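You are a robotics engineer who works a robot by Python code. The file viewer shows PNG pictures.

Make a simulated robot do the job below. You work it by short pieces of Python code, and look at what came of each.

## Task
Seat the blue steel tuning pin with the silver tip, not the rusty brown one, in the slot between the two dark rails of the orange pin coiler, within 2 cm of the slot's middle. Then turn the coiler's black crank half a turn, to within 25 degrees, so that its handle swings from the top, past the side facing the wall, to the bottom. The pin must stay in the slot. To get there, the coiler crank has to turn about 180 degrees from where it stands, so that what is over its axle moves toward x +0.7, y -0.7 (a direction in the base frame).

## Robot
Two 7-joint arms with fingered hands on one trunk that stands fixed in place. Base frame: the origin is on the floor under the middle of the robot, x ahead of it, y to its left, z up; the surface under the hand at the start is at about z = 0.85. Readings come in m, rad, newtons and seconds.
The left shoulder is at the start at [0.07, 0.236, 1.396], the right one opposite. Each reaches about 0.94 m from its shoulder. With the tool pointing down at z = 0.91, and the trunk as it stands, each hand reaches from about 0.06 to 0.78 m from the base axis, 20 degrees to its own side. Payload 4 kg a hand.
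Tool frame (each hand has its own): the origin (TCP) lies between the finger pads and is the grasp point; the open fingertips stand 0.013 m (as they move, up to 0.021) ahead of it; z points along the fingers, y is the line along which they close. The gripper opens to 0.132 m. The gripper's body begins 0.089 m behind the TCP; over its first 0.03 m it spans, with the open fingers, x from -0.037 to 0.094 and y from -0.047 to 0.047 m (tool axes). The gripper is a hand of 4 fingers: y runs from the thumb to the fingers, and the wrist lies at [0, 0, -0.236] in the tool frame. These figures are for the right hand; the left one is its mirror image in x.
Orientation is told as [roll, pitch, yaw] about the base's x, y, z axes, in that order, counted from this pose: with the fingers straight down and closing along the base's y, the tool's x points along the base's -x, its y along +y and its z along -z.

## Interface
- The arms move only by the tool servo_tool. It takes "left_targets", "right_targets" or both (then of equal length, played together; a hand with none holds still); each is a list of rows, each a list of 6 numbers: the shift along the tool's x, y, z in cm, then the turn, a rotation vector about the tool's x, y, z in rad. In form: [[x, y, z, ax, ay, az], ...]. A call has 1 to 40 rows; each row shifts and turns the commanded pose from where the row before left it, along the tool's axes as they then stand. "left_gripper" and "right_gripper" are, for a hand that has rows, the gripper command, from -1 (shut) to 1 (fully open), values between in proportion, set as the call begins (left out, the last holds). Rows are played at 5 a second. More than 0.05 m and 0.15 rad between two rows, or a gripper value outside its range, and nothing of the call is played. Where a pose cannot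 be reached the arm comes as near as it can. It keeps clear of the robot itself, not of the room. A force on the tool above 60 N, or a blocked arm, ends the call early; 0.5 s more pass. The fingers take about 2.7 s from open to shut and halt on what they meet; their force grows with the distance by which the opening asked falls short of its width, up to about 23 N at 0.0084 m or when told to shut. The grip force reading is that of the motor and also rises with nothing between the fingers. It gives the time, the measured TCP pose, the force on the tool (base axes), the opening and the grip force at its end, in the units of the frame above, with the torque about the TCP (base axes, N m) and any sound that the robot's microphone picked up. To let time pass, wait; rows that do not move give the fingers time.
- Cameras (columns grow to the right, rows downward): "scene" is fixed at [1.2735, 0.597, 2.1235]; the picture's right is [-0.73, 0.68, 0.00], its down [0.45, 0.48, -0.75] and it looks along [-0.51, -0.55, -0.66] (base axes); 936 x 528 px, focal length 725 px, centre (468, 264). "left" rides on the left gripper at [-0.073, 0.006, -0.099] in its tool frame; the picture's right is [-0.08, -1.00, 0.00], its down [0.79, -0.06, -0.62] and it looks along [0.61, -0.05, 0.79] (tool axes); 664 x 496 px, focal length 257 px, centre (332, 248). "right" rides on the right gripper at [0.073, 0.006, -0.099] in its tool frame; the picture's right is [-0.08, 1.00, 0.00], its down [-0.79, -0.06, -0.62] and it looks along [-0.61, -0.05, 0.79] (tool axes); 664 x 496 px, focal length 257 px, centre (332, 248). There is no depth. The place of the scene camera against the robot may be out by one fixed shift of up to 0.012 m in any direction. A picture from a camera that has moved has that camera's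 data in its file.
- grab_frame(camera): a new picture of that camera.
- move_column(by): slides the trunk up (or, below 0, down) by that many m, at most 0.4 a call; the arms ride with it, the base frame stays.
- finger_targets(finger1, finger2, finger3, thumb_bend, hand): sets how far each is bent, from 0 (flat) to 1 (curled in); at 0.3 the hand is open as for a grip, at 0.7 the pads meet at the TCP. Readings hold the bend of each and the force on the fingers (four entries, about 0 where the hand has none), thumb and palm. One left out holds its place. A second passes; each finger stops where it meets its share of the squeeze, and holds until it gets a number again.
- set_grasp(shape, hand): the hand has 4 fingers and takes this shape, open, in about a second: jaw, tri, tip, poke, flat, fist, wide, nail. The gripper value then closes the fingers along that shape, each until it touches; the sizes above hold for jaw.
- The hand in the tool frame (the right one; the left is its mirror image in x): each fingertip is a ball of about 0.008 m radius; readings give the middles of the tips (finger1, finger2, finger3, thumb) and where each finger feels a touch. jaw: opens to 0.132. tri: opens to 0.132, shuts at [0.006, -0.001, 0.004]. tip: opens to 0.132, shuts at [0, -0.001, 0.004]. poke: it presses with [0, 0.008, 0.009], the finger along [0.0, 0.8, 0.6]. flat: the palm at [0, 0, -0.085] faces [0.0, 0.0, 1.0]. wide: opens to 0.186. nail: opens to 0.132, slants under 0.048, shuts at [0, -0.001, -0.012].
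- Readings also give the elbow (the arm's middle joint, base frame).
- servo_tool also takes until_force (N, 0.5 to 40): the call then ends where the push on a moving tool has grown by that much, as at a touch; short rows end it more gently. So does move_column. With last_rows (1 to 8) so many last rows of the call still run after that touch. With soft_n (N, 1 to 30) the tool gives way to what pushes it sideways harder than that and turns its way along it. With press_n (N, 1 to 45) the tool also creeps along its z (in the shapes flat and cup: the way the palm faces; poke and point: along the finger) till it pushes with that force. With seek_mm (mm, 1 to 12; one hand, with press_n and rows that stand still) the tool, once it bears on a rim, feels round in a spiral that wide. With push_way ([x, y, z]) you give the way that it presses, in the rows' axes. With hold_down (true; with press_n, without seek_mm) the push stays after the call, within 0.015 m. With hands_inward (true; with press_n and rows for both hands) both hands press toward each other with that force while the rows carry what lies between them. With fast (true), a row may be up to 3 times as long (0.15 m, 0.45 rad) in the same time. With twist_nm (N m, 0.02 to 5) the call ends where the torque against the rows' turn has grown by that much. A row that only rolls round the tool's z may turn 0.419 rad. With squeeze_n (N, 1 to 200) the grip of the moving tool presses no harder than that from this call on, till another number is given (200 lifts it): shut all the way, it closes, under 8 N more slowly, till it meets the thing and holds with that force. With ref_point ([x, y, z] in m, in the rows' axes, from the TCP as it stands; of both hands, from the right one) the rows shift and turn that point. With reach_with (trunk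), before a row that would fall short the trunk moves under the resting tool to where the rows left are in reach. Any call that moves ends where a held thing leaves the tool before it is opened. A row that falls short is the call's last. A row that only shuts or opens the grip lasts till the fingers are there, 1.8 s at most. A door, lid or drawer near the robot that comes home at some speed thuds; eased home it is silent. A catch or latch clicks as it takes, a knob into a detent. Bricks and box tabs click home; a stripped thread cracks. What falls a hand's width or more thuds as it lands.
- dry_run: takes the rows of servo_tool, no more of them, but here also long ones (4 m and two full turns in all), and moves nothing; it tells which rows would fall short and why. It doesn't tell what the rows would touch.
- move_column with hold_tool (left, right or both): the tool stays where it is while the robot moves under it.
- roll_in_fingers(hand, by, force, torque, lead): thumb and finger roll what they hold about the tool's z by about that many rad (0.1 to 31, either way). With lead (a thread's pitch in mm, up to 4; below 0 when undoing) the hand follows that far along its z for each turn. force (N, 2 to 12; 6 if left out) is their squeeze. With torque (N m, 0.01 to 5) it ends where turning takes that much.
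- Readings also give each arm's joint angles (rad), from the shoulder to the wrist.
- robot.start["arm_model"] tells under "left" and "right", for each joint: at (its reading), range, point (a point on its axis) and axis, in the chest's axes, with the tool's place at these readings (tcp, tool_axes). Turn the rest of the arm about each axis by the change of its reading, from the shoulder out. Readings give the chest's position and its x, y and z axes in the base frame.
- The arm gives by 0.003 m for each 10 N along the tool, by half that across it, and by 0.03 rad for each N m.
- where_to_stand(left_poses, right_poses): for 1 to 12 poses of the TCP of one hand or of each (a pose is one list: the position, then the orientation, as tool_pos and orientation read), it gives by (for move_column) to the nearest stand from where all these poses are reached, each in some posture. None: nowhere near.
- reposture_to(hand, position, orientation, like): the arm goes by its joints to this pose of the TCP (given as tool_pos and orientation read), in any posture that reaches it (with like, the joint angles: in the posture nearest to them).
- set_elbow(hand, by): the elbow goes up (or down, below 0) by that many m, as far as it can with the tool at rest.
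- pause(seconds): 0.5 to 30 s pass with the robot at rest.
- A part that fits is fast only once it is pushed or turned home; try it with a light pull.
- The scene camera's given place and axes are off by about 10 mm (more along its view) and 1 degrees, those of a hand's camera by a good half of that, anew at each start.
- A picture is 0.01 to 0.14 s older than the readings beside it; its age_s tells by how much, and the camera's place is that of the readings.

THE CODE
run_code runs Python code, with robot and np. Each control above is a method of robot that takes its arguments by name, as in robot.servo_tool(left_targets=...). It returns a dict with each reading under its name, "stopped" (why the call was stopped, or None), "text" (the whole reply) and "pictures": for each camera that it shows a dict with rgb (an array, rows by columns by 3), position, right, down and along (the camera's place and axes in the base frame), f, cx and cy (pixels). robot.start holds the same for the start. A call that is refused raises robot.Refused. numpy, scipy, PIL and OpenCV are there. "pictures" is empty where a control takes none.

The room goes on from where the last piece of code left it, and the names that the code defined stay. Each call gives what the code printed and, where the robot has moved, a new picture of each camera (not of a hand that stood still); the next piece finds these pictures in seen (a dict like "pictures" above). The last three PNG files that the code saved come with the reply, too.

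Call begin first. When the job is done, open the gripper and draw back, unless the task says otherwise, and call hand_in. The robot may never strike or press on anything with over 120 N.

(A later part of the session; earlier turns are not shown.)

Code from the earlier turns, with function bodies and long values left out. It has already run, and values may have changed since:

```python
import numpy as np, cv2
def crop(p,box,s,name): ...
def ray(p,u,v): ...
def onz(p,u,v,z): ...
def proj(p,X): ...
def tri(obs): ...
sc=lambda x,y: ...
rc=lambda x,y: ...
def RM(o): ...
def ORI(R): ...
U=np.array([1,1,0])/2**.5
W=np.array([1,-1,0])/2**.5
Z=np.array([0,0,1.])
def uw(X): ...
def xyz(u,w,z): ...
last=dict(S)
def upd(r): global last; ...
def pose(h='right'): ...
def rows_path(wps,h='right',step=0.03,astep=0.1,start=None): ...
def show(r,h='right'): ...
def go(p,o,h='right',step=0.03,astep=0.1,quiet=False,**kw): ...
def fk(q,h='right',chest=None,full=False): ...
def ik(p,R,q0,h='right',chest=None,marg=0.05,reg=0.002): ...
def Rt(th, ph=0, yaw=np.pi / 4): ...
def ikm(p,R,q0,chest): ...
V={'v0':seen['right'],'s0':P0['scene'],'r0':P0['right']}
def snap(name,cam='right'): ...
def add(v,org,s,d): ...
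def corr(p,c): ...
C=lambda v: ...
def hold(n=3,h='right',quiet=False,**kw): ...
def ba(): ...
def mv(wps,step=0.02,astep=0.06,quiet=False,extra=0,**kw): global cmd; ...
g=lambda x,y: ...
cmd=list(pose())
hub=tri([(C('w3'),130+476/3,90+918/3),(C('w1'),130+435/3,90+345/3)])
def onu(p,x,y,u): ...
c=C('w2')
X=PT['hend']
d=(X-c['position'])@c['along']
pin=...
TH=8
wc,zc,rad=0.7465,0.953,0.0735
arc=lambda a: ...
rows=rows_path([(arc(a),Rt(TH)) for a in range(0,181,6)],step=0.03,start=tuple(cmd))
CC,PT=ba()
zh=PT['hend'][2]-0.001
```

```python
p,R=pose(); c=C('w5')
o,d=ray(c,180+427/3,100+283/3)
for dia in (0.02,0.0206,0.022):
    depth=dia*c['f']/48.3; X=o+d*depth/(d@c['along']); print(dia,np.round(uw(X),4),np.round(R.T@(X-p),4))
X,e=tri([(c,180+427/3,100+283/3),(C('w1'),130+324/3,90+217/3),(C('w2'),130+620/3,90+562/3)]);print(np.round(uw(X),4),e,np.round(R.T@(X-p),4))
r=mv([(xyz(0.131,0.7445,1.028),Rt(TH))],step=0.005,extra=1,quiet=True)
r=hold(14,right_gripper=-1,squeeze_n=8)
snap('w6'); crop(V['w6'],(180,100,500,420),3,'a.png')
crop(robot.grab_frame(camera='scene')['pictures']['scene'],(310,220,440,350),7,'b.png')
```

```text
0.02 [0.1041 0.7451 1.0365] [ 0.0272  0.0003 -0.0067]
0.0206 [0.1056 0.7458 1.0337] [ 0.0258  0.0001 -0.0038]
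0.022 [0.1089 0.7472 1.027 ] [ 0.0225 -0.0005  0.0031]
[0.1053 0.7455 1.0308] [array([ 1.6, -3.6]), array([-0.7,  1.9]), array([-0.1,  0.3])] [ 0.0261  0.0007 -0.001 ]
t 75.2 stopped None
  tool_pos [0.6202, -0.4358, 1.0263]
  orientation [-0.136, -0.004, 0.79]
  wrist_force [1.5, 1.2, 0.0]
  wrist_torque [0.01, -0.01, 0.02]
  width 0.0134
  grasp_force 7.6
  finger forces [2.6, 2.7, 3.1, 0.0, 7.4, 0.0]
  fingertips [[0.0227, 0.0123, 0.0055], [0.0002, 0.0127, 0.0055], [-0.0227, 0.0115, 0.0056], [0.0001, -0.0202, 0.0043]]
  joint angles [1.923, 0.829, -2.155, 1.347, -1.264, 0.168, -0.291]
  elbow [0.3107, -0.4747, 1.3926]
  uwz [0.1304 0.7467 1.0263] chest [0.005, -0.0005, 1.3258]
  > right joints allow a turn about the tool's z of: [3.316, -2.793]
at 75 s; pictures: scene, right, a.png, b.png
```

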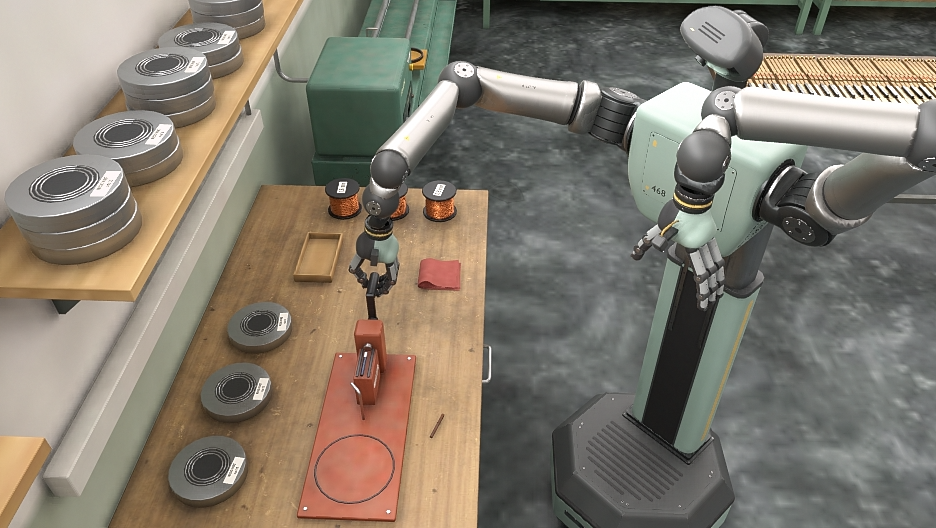

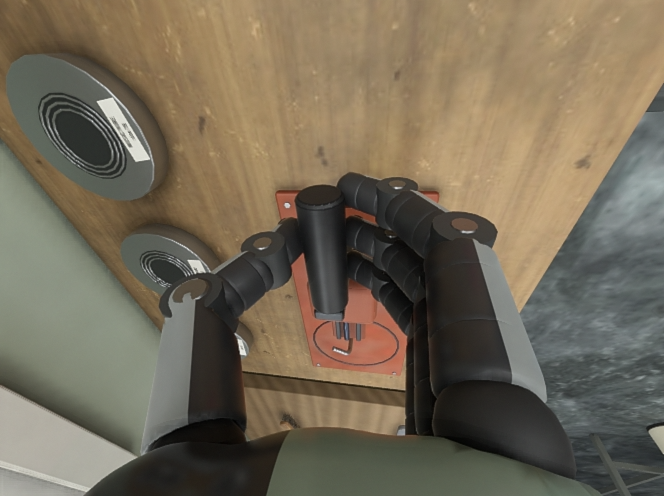

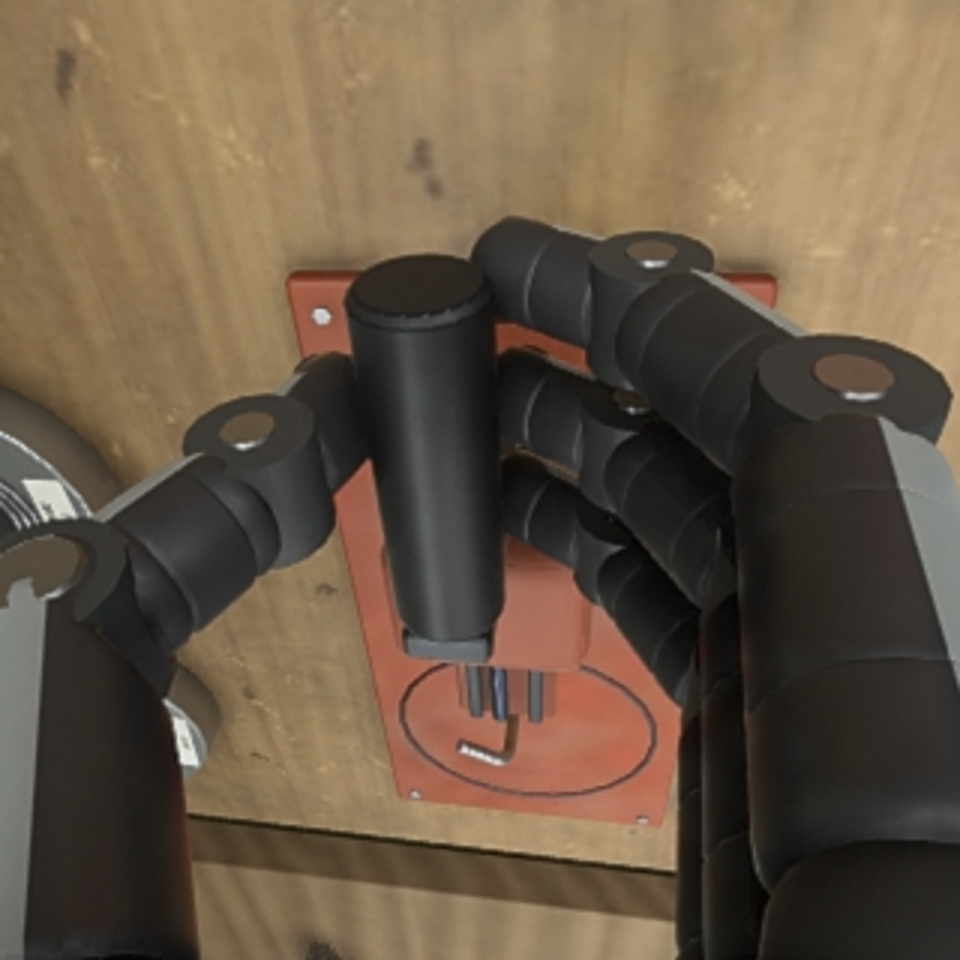

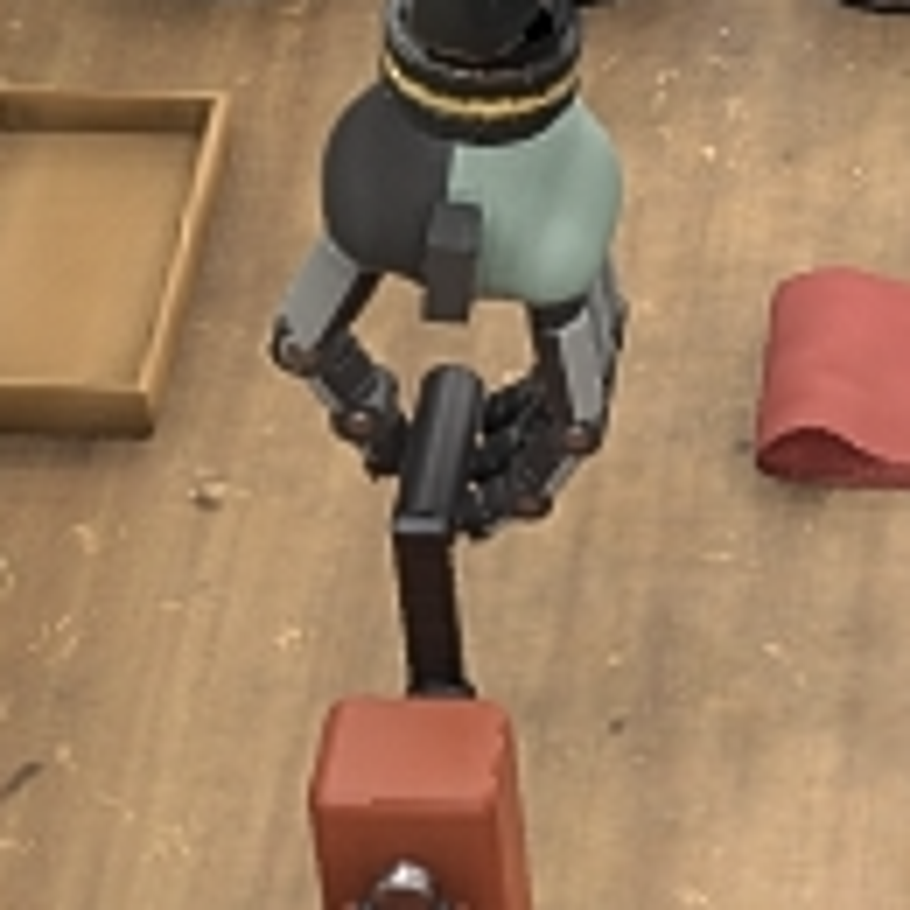

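```python
r=hold(4,right_gripper=-0.5,quiet=True)
r=mv([(xyz(0.131,0.7425,1.035),Rt(TH))],step=0.004,extra=1,quiet=True)
r=hold(8,right_gripper=-1,squeeze_n=10)
snap('w7'); crop(V['w7'],(180,100,500,420),3,'a.png')
crop(robot.grab_frame(camera='scene')['pictures']['scene'],(310,220,440,350),7,'b.png')
```

```text
t 81.0 stopped None
  tool_pos [0.6183, -0.4325, 1.0341]
  orientation [-0.135, -0.005, 0.789]
  wrist_force [-1.1, 1.0, 0.1]
  wrist_torque [0.05, -0.02, 0.01]
  width 0.0169
  grasp_force 9.7
  finger forces [2.6, 4.1, 3.8, 0.0, 8.6, 0.0]
  fingertips [[0.0229, 0.0114, 0.0043], [-0.0003, 0.0116, 0.0058], [-0.023, 0.0123, 0.006], [-0.0004, -0.0231, 0.0034]]
  joint angles [1.937, 0.834, -2.15, 1.354, -1.278, 0.171, -0.29]
  elbow [0.3118, -0.472, 1.3996]
  uwz [0.1314 0.743  1.0341] chest [0.0044, -0.0002, 1.3259]
  > right joints allow a turn about the tool's z of: [3.316, -2.793]
at 81 s; pictures: scene, right, a.png, b.png
```

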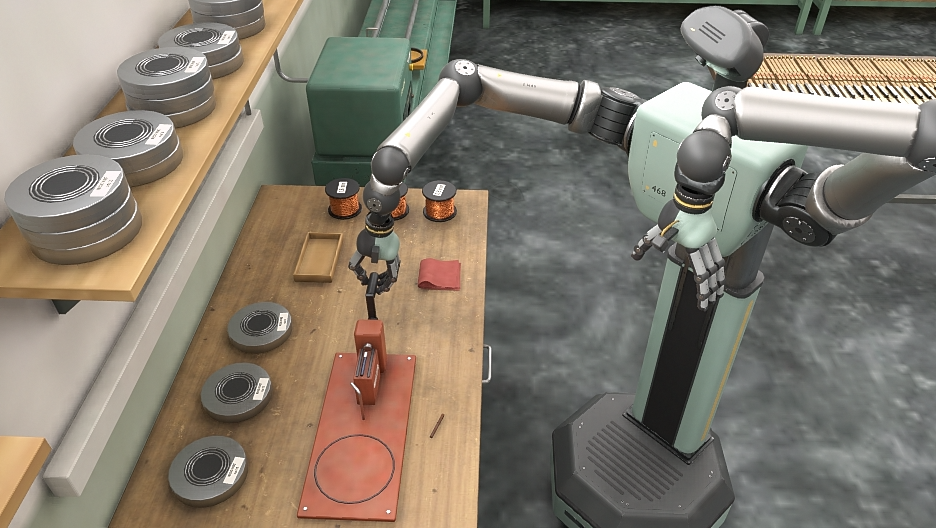

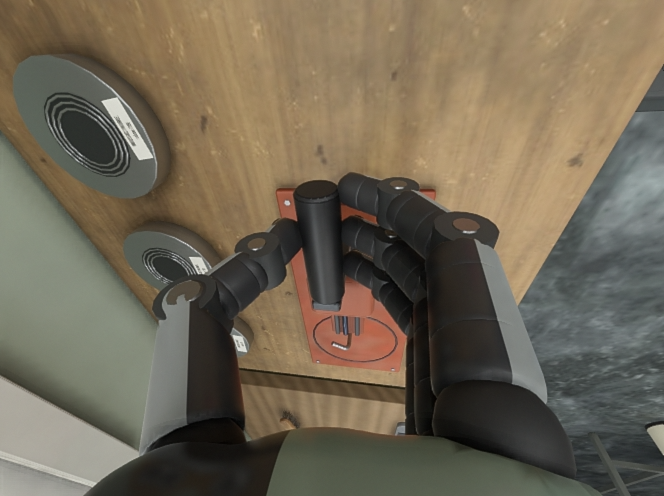

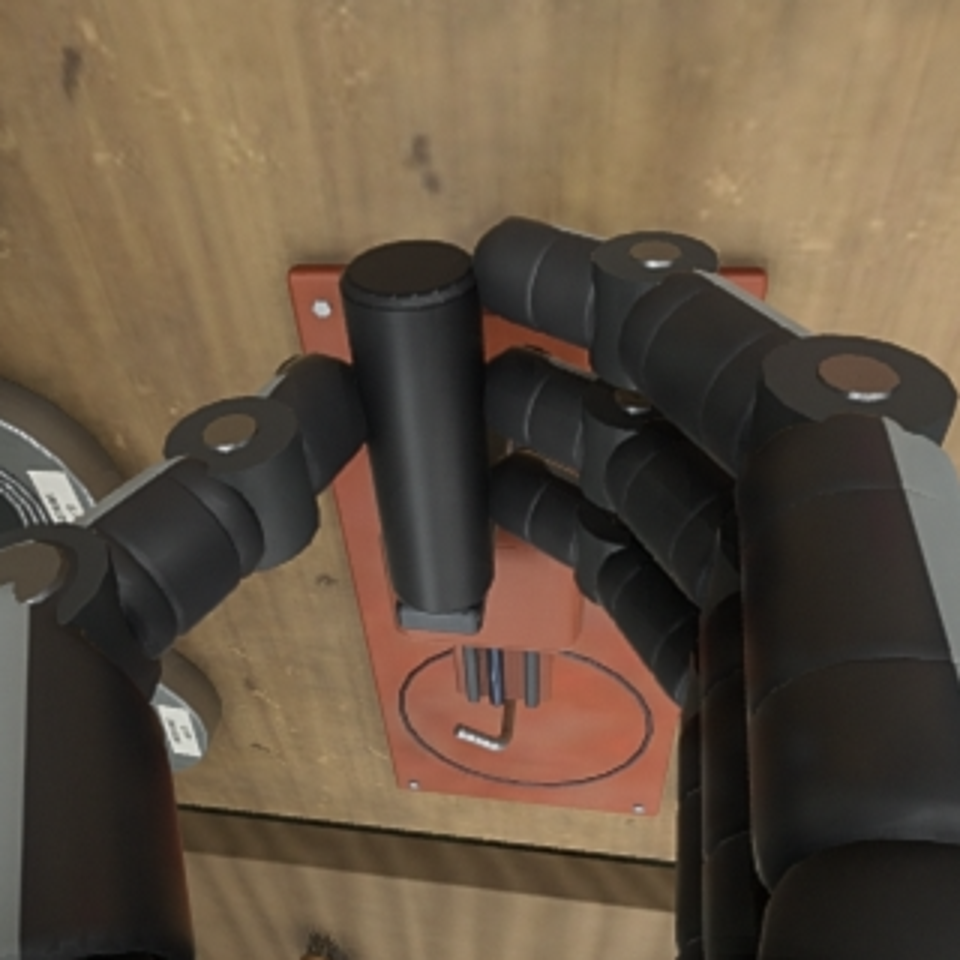

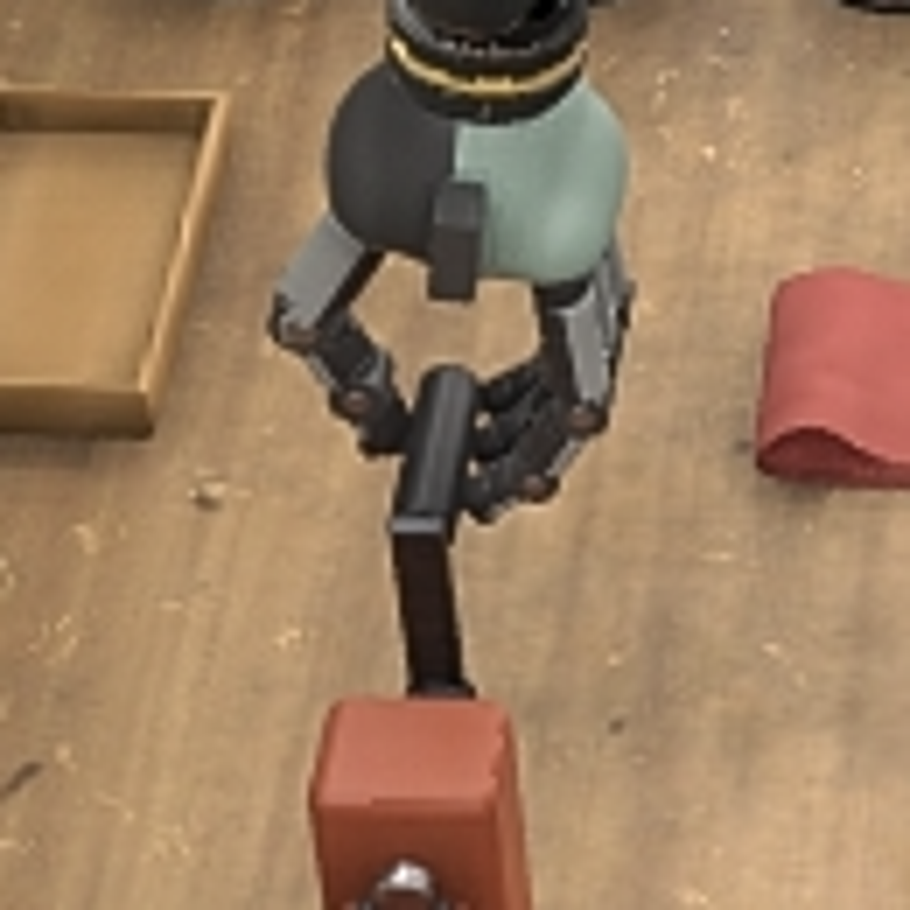

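```python
rad=0.074; P00=cmd[0].copy(); a0=1.0
def arcp(a): return P00+W*rad*(np.sin(np.radians(a))-np.sin(np.radians(a0)))+Z*rad*(np.cos(np.radians(a))-np.cos(np.radians(a0)))
ang=a0
def turn(to,name,da=3,**kw):
    global ang
    n=int(np.ceil(abs(to-ang)/da))
    r=mv([(arcp(a),Rt(TH)) for a in np.linspace(ang,to,n+1)[1:]],extra=2,quiet=True,until_force=12,**kw)
    ang=to
    F=uw(np.array(r['right_wrist_force'])); a=np.radians(to)
    print(to,'stopped',r['stopped'],'pos',np.round(uw(np.array(r['right_tool_pos'])),4),'cmd',np.round(uw(arcp(to)),4))
    print('   F',np.round(F,1),'rad',round(F[1]*np.sin(a)+F[2]*np.cos(a),1),'tan',round(F[1]*np.cos(a)-F[2]*np.sin(a),1),'T',np.round(uw(np.array(r['right_wrist_torque'])),2),'width',r['right_width'],r['right_finger forces'],r['right_fingertips'][1],r['right_fingertips'][3])
    for l in r['text'].split('\n'):
        if not l.startswith(('left','right','t:','chest','trunk')): print('  >',l)
    snap(name); return r
r=turn(15,'x1')
if not r['stopped']: r=turn(30,'x2')
crop(robot.grab_frame(camera='right')['pictures']['right'],(180,100,500,420),3,'a.png')
crop(robot.grab_frame(camera='scene')['pictures']['scene'],(290,230,440,390),6,'b.png')
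```

```text
15 stopped None pos [0.1301 0.762  1.0336] cmd [0.131  0.7604 1.0325]
   F [-2.1 -1.5  2.2] rad 1.7 tan -2.0 T [0.1  0.01 0.07] width 0.0169 [2.2, 4.6, 4.3, 0.1, 8.4, 0.1] [-0.0009, 0.0109, 0.0047] [0.0004, -0.0233, 0.0037]
30 stopped None pos [0.131  0.7789 1.0248] cmd [0.131  0.7782 1.0251]
   F [-1.3 -0.6  3. ] rad 2.3 tan -2.0 T [0.06 0.03 0.03] width 0.0171 [2.2, 5.0, 3.8, 0.0, 9.9, 0.1] [-0.0009, 0.0109, 0.0047] [0.0004, -0.0233, 0.0037]
at 84 s; pictures: scene, right, a.png, b.png
```

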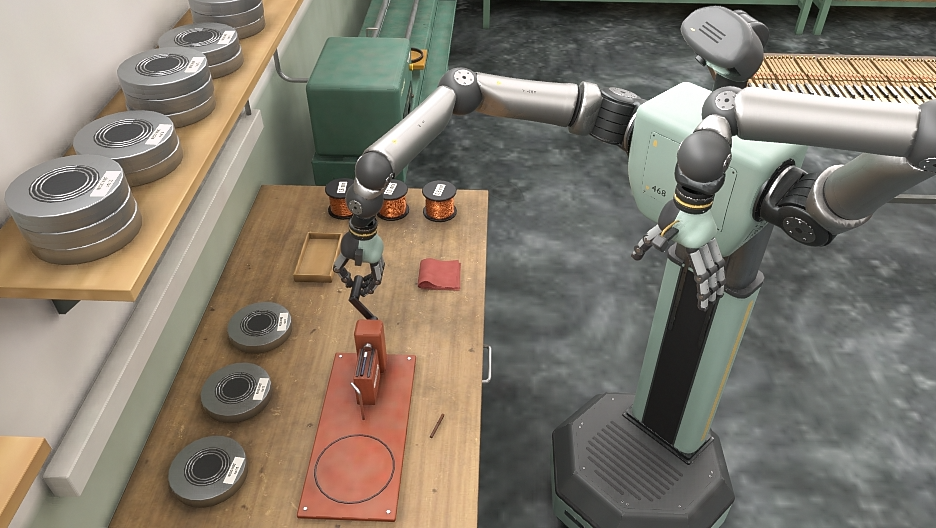

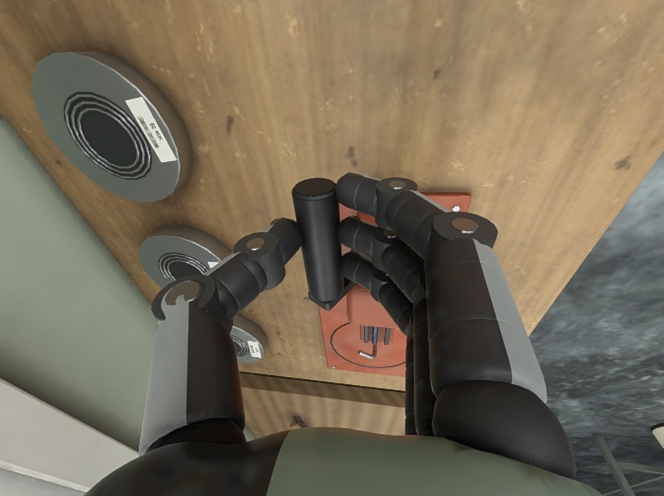

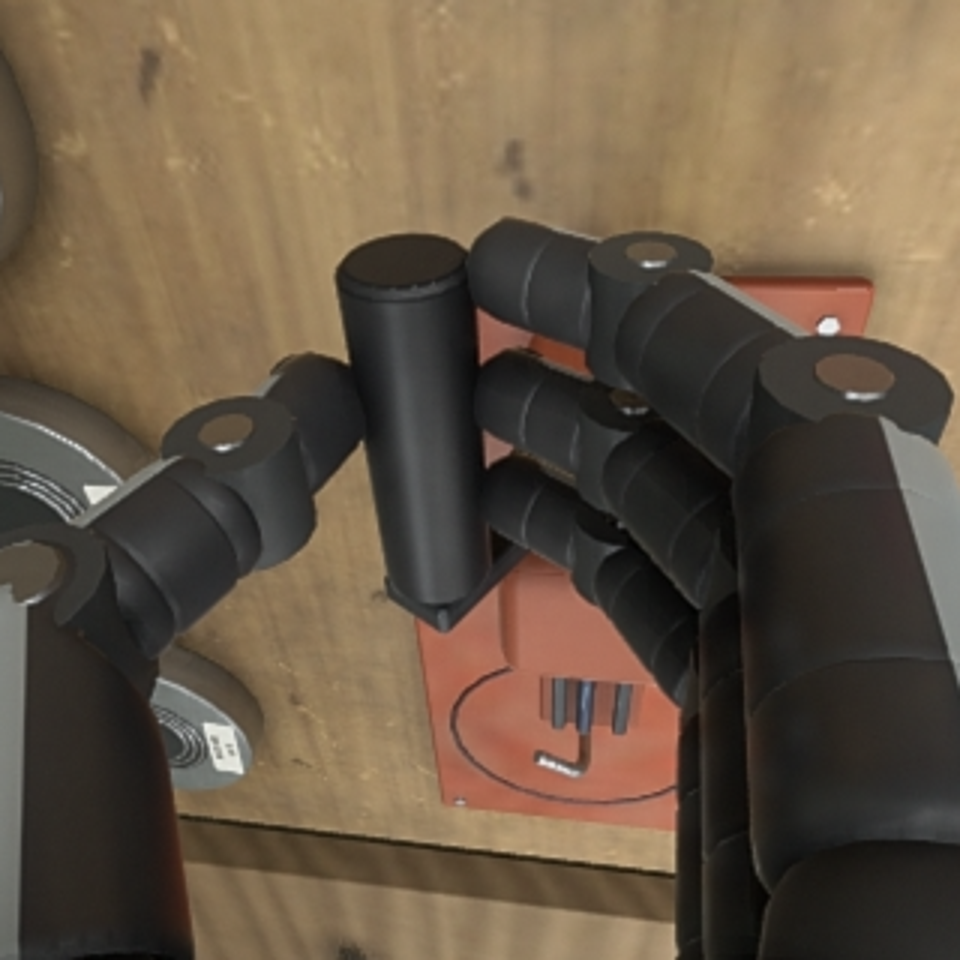

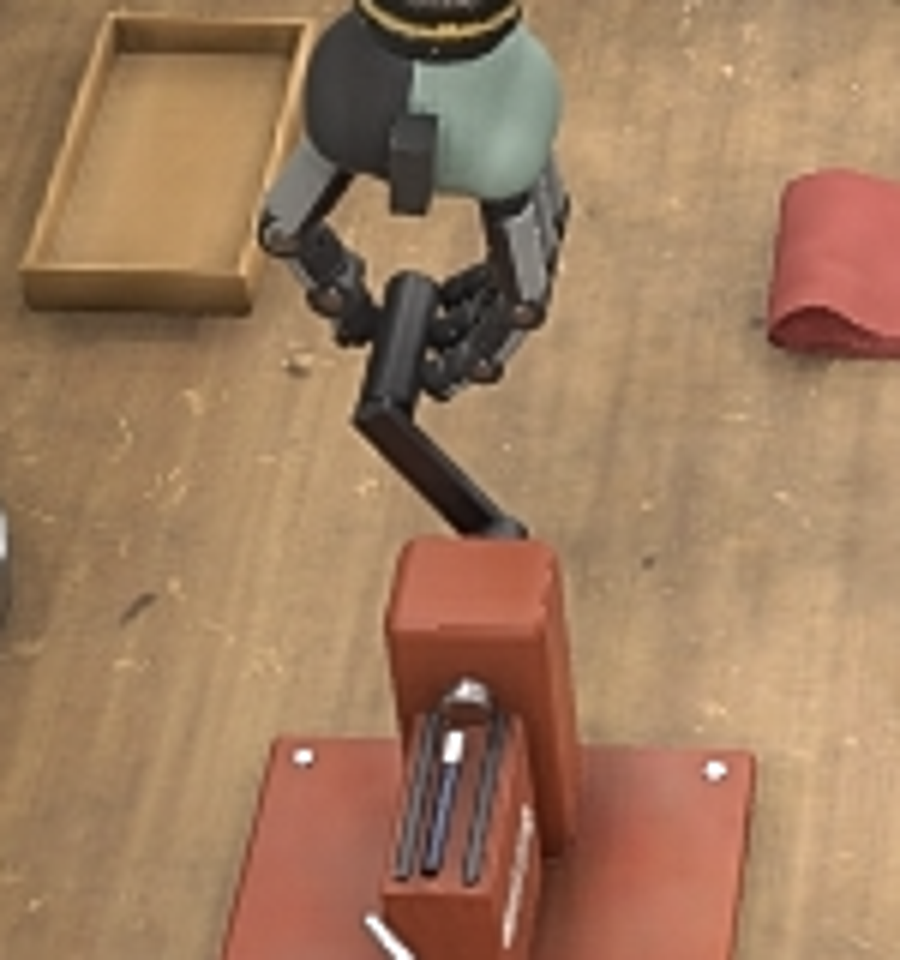

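```python
def okay(r): 
    return (not r['stopped']) and np.linalg.norm(r['right_wrist_force'])<8 and r['right_width']>0.013
for a in (45,60,75,90):
    r=turn(a,'x%d'%a)
    if not okay(r): break
crop(robot.grab_frame(camera='right')['pictures']['right'],(180,100,500,420),3,'a.png')
crop(robot.grab_frame(camera='scene')['pictures']['scene'],(290,230,440,390),6,'b.png')
```

```text
45 stopped None pos [0.1315 0.7958 1.0137] cmd [0.131  0.7935 1.0133]
   F [0.3 2.4 2.9] rad 3.8 tan -0.4 T [-0.01 -0.03 -0.01] width 0.017 [1.2, 2.8, 2.4, 0.1, 7.8, 0.0] [0.0001, 0.0103, 0.0031] [0.0002, -0.0233, 0.0027]
60 stopped stopped in row 6 (right hand): the held thing left the tool; the commanded pose is now the measured one pos [0.1313 0.8042 0.9992] cmd [0.131  0.8053 0.998 ]
   F [0.4 1.2 0.8] rad 1.4 tan -0.1 T [-0.01  0.03  0.  ] width 0.0098 [0.0, 0.1, 0.0, 0.1, 0.0, 0.0] [-0.0001, 0.0063, 0.0033] [-0.0005, -0.0148, 0.0022]
  > stopped in row 6 (right hand): the held thing left the tool; the commanded pose is now the measured one
at 88 s; pictures: scene, right, a.png, b.png
```

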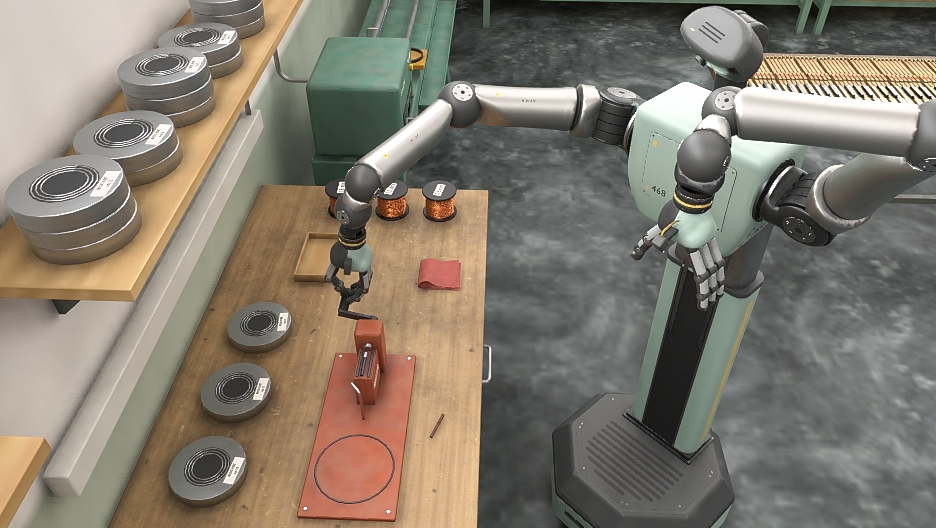

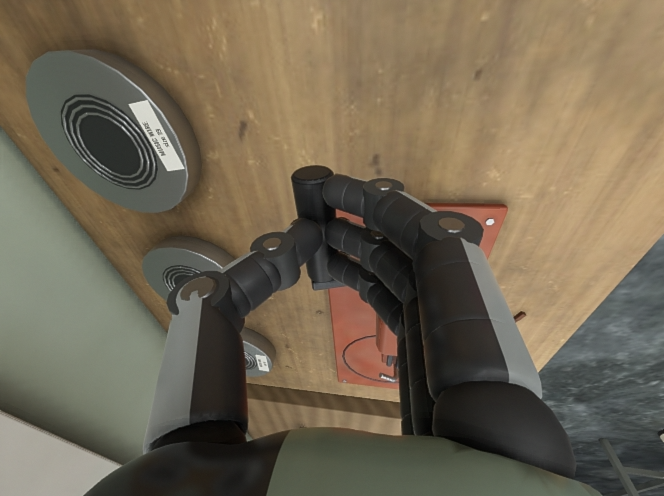

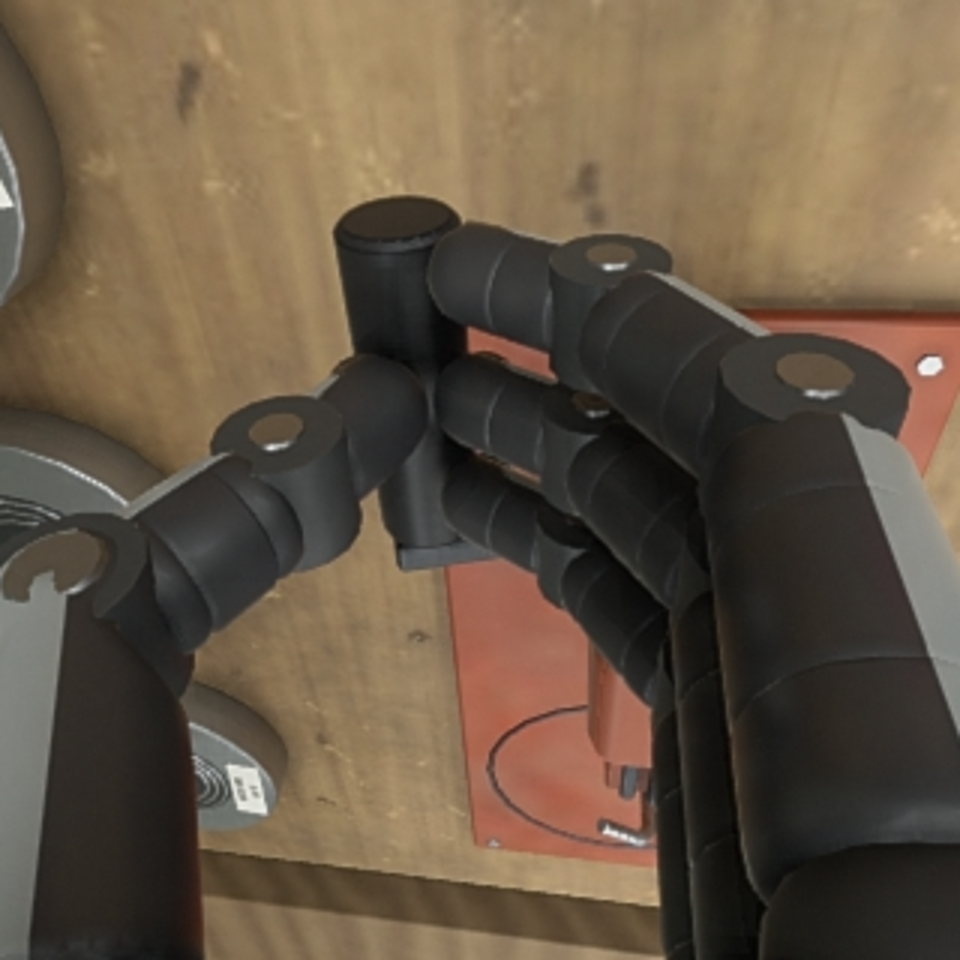

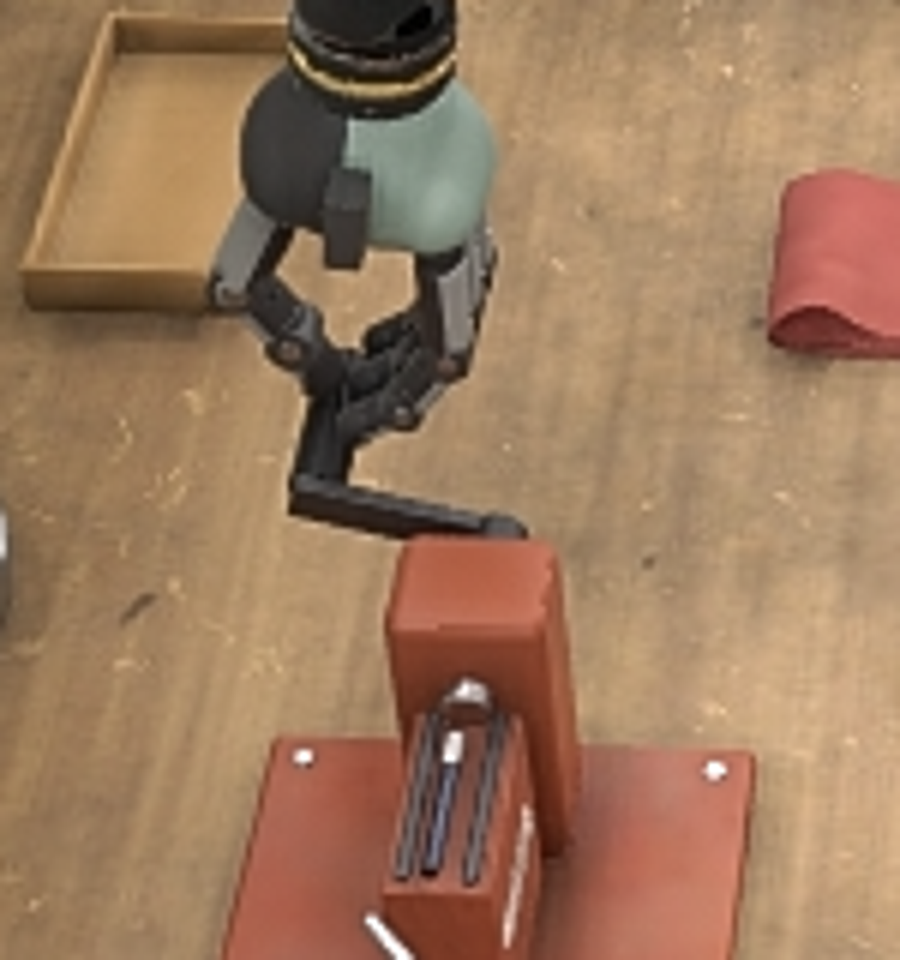

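```python
for n,xy in (('w7',(410,270)),('x2',(402,264)),('x60',(397,222))):
    X=uw(onu(C(n),180+xy[0]/3,100+xy[1]/3,0.1052)); print(n,np.round(X,4),np.degrees(np.arctan2(X[1]-0.7465,X[2]-0.956)),np.hypot(X[1]-0.7465,X[2]-0.956))
wc,zc,rad=0.7465,0.956,0.074
def hpos(a): return xyz(0.131,wc+rad*np.sin(np.radians(a)),zc+rad*np.cos(np.radians(a)))
OFF=np.array([0,-0.004,0.001])   # handle's axis in the tool frame
def tp(a,th): R=Rt(th); return (hpos(a)-R@OFF,R)
ch=np.array(last['chest position'])
for a,th in ((72,45),(72,40),(110,5),(110,0),(110,38),(148,0),(148,-5),(148,28),(180,-5),(180,0)):
    p,R=tp(a,th); q,m=ikm(p,R,last['right_joint angles'],ch); print(a,th,np.round(q,2),m,np.round(uw(fk(q,full=True)[2][3]),2))
```

```text
w7 [0.1052 0.7475 1.0299] 0.7925902486591273 0.07389429489201044
x2 [0.1052 0.7835 1.0194] 30.317909351824447 0.07339234710197025
x60 [0.1052 0.8123 0.9829] 67.7653437545454 0.0711005448693316
72 45 [ 1.72  0.86 -2.17  1.54 -0.99 -0.67 -0.14] 0.4 [-0.12  0.56  1.35]
72 40 [ 1.74  0.86 -2.17  1.5  -1.   -0.54 -0.17] 0.4 [-0.12  0.56  1.35]
110 5 [ 1.63  0.59 -2.26  0.73 -1.08  0.44 -0.52] 0.3 [-0.02  0.55  1.32]
110 0 [ 1.58  0.46 -2.47  0.5  -1.04  0.76 -0.54] 0.1 [0.01 0.54 1.31]
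110 38 [ 1.65  0.83 -2.17  1.42 -0.92 -0.52 -0.21] 0.4 [-0.11  0.56  1.33]
148 0 [ 1.56  0.58 -2.25  0.72 -1.07  0.49 -0.51] 0.3 [-0.02  0.55  1.3 ]
148 -5 [ 1.52  0.45 -2.47  0.5  -1.02  0.82 -0.51] 0.1 [0.01 0.54 1.29]
148 28 [ 1.61  0.81 -2.17  1.37 -0.92 -0.35 -0.21] 0.4 [-0.1   0.56  1.32]
180 -5 [ 1.56  0.62 -2.2   0.83 -1.1   0.49 -0.48] 0.3 [-0.03  0.55  1.3 ]
180 0 [ 1.58  0.69 -2.17  1.   -1.07  0.31 -0.4 ] 0.4 [-0.06  0.56  1.31]
at 88 s; pictures: none, as the robot has not moved
```

```python
wc,zc,rad=0.7465,0.956,0.073
def hpos(a): return xyz(0.129,wc+rad*np.sin(np.radians(a)),zc+rad*np.cos(np.radians(a)))
OFF=np.array([0,-0.003,0.0005])
r=hold(6,right_gripper=-0.22,quiet=True)
r=mv([tp(68,20),tp(68,32),tp(68,43)],step=0.005,astep=0.04,extra=2,until_force=5)
p,R=pose(); snap('y0'); crop(V['y0'],(180,100,500,420),3,'a.png')
crop(robot.grab_frame(camera='scene')['pictures']['scene'],(290,230,440,390),6,'b.png')
```

```text
t 93.9 stopped None
  tool_pos [0.6643, -0.4836, 0.982]
  orientation [-0.751, 0.001, 0.785]
  wrist_force [-0.5, -0.2, -0.5]
  wrist_torque [-0.01, 0.02, 0.01]
  width 0.0511
  grasp_force 0.1
  finger forces [0.0, 0.1, 0.0, 0.0, 0.0, 0.0]
  fingertips [[0.0229, 0.0337, 0.0056], [-0.0003, 0.0336, 0.005], [-0.0233, 0.0323, 0.0051], [0.0001, -0.0354, 0.0047]]
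  joint angles [1.749, 0.887, -2.15, 1.564, -1.03, -0.632, -0.143]
  elbow [0.3076, -0.4903, 1.3499]
  uwz [0.1278 0.8117 0.982 ] chest [0.0049, -0.001, 1.3234]
  > right joints allow a turn about the tool's z of: [3.491, -2.967]
at 94 s; pictures: scene, right, a.png, b.png
```

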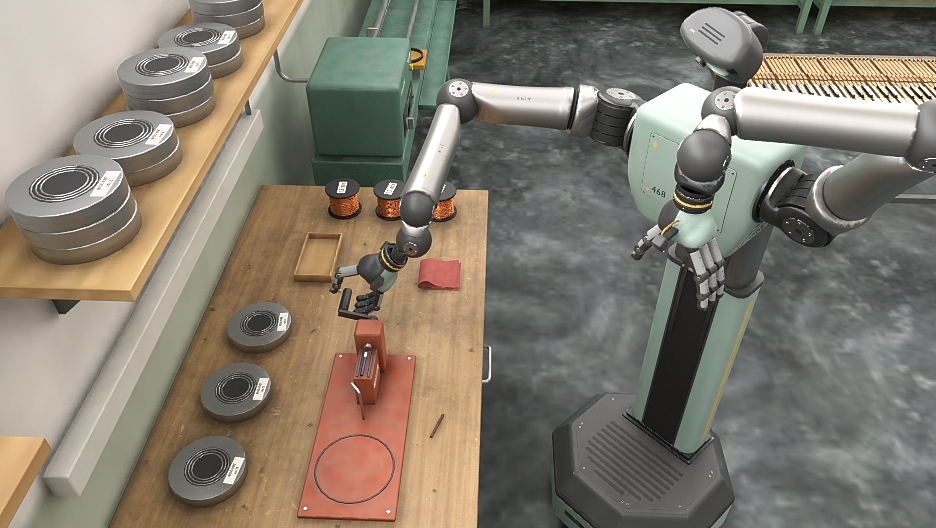

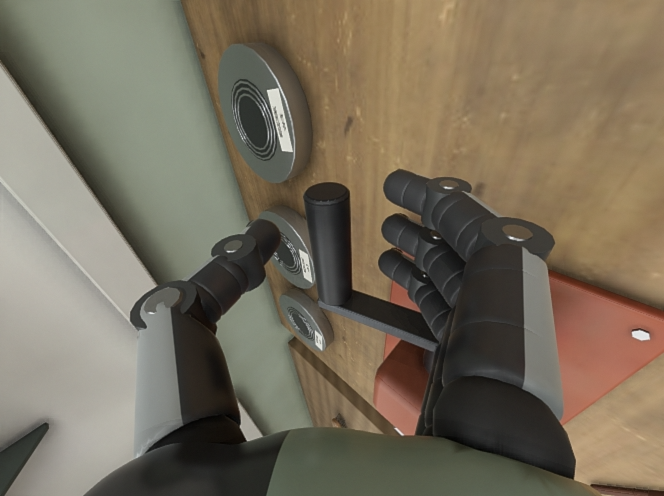

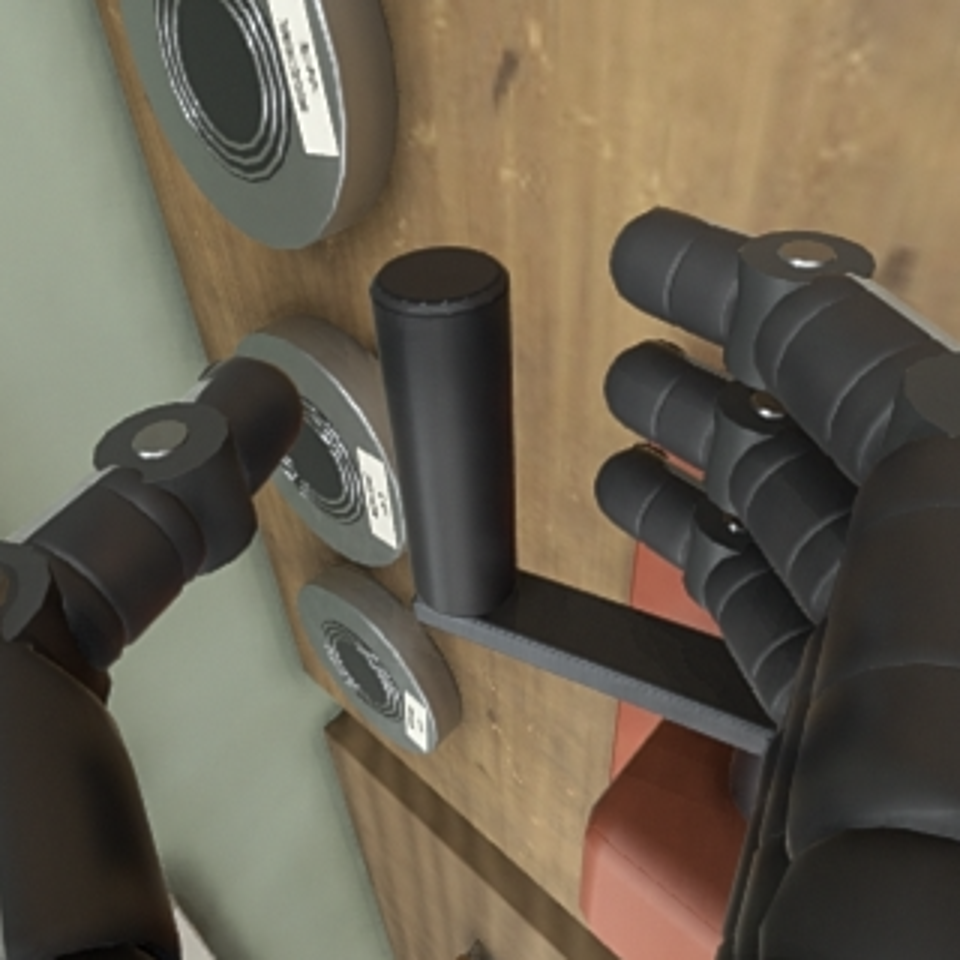

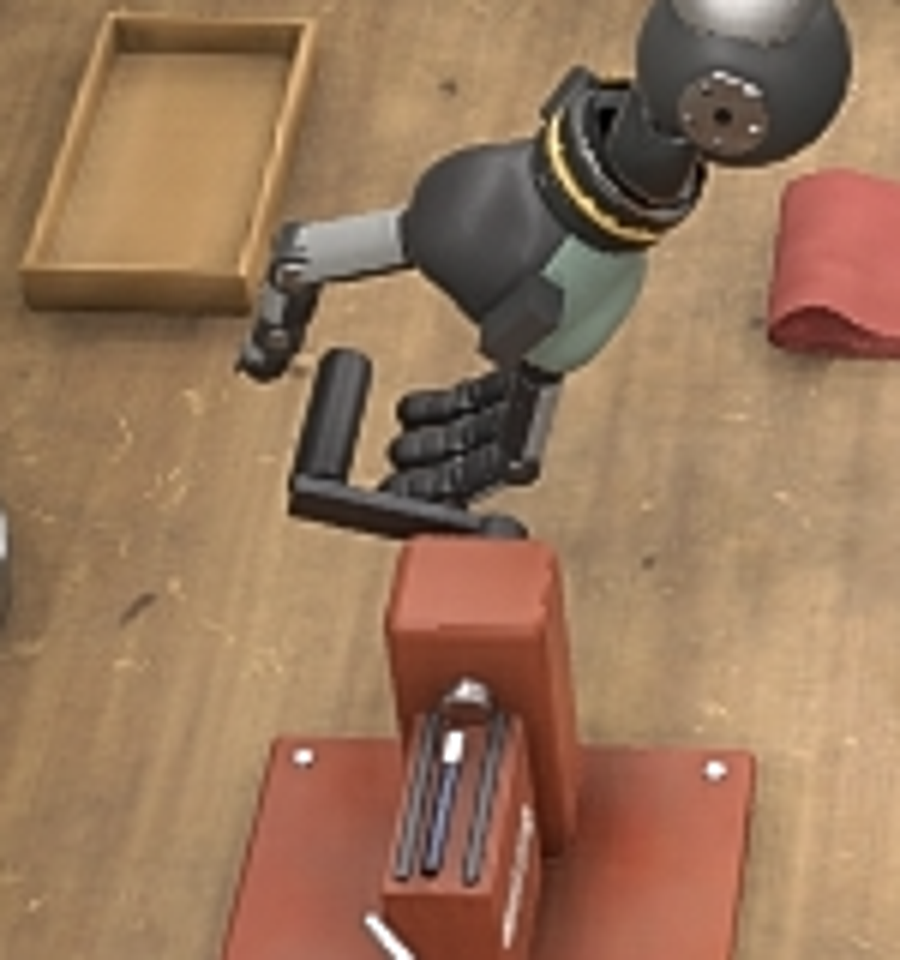

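```python
def rep(r,a):
    F=uw(np.array(r['right_wrist_force'])); ar=np.radians(a)
    print(a,'stopped',r['stopped'],'pos',np.round(uw(np.array(r['right_tool_pos'])),4),'cmd',np.round(uw(cmd[0]),4),r['right_orientation'])
    print('   F',np.round(F,1),'rad',round(F[1]*np.sin(ar)+F[2]*np.cos(ar),1),'tan',round(F[1]*np.cos(ar)-F[2]*np.sin(ar),1),'T',np.round(uw(np.array(r['right_wrist_torque'])),2),'width',r['right_width'],r['right_finger forces'],r['right_fingertips'][1],r['right_fingertips'][3])
    for l in r['text'].split('\n'):
        if not l.startswith(('left','right','t:','chest','trunk')): print('  >',l)
def seg(a0,th0,a1,th1):
    n=int(np.ceil(abs(a1-a0)/2.0))
    r=mv([tp(a,t) for a,t in zip(np.linspace(a0,a1,n+1)[1:],np.linspace(th0,th1,n+1)[1:])],astep=0.1,extra=2,quiet=True,until_force=12)
    rep(r,a1); return r
def looks(name):
    snap(name); crop(V[name],(180,100,500,420),3,'a.png')
    crop(robot.grab_frame(camera='scene')['pictures']['scene'],(290,230,440,390),6,'b.png')
r=hold(10,right_gripper=-1,squeeze_n=9,quiet=True); rep(r,68)
if okay(r): r=seg(68,43,80,31)
if okay(r): r=seg(80,31,93,18)
if okay(r): r=seg(93,18,105,6)
looks('y1')
```

```text
68 stopped None pos [0.1278 0.8122 0.9819] cmd [0.129  0.8116 0.9817] [-0.75, 0.001, 0.788]
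   F [-0.5  1.5 -0.2] rad 1.3 tan 0.7 T [ 0.01 -0.01  0.05] width 0.0169 [3.0, 2.9, 3.7, 0.0, 10.0, 0.0] [-0.0005, 0.016, 0.005] [0.0001, -0.0179, 0.004]
80 stopped None pos [0.1289 0.8162 0.9694] cmd [0.129  0.8156 0.9676] [-0.539, 0.003, 0.789]
   F [-1.  -3.  -0.3] rad -3.0 tan -0.2 T [ 0.04 -0.01 -0.01] width 0.0167 [4.0, 3.8, 4.3, 0.0, 8.9, 0.1] [-0.0005, 0.016, 0.005] [0.0001, -0.0179, 0.004]
93 stopped None pos [0.129  0.8154 0.9531] cmd [0.129  0.8164 0.9517] [-0.308, 0.001, 0.79]
   F [-0.4 -4.   1.8] rad -4.1 tan -1.6 T [0.05 0.01 0.01] width 0.0167 [4.2, 4.0, 4.4, 0.0, 8.9, 0.0] [-0.0005, 0.016, 0.005] [0.0, -0.0179, 0.0045]
105 stopped None pos [0.1302 0.8127 0.9385] cmd [0.129  0.814  0.9373] [-0.103, -0.004, 0.787]
   F [-0.5 -6.4  2.9] rad -7.0 tan -1.1 T [ 0.08 -0.02  0.03] width 0.0165 [4.5, 4.5, 5.1, 0.0, 8.3, 0.0] [-0.0006, 0.0179, 0.0052] [0.0, -0.0179, 0.0045]
at 103 s; pictures: scene, right, a.png, b.png
```

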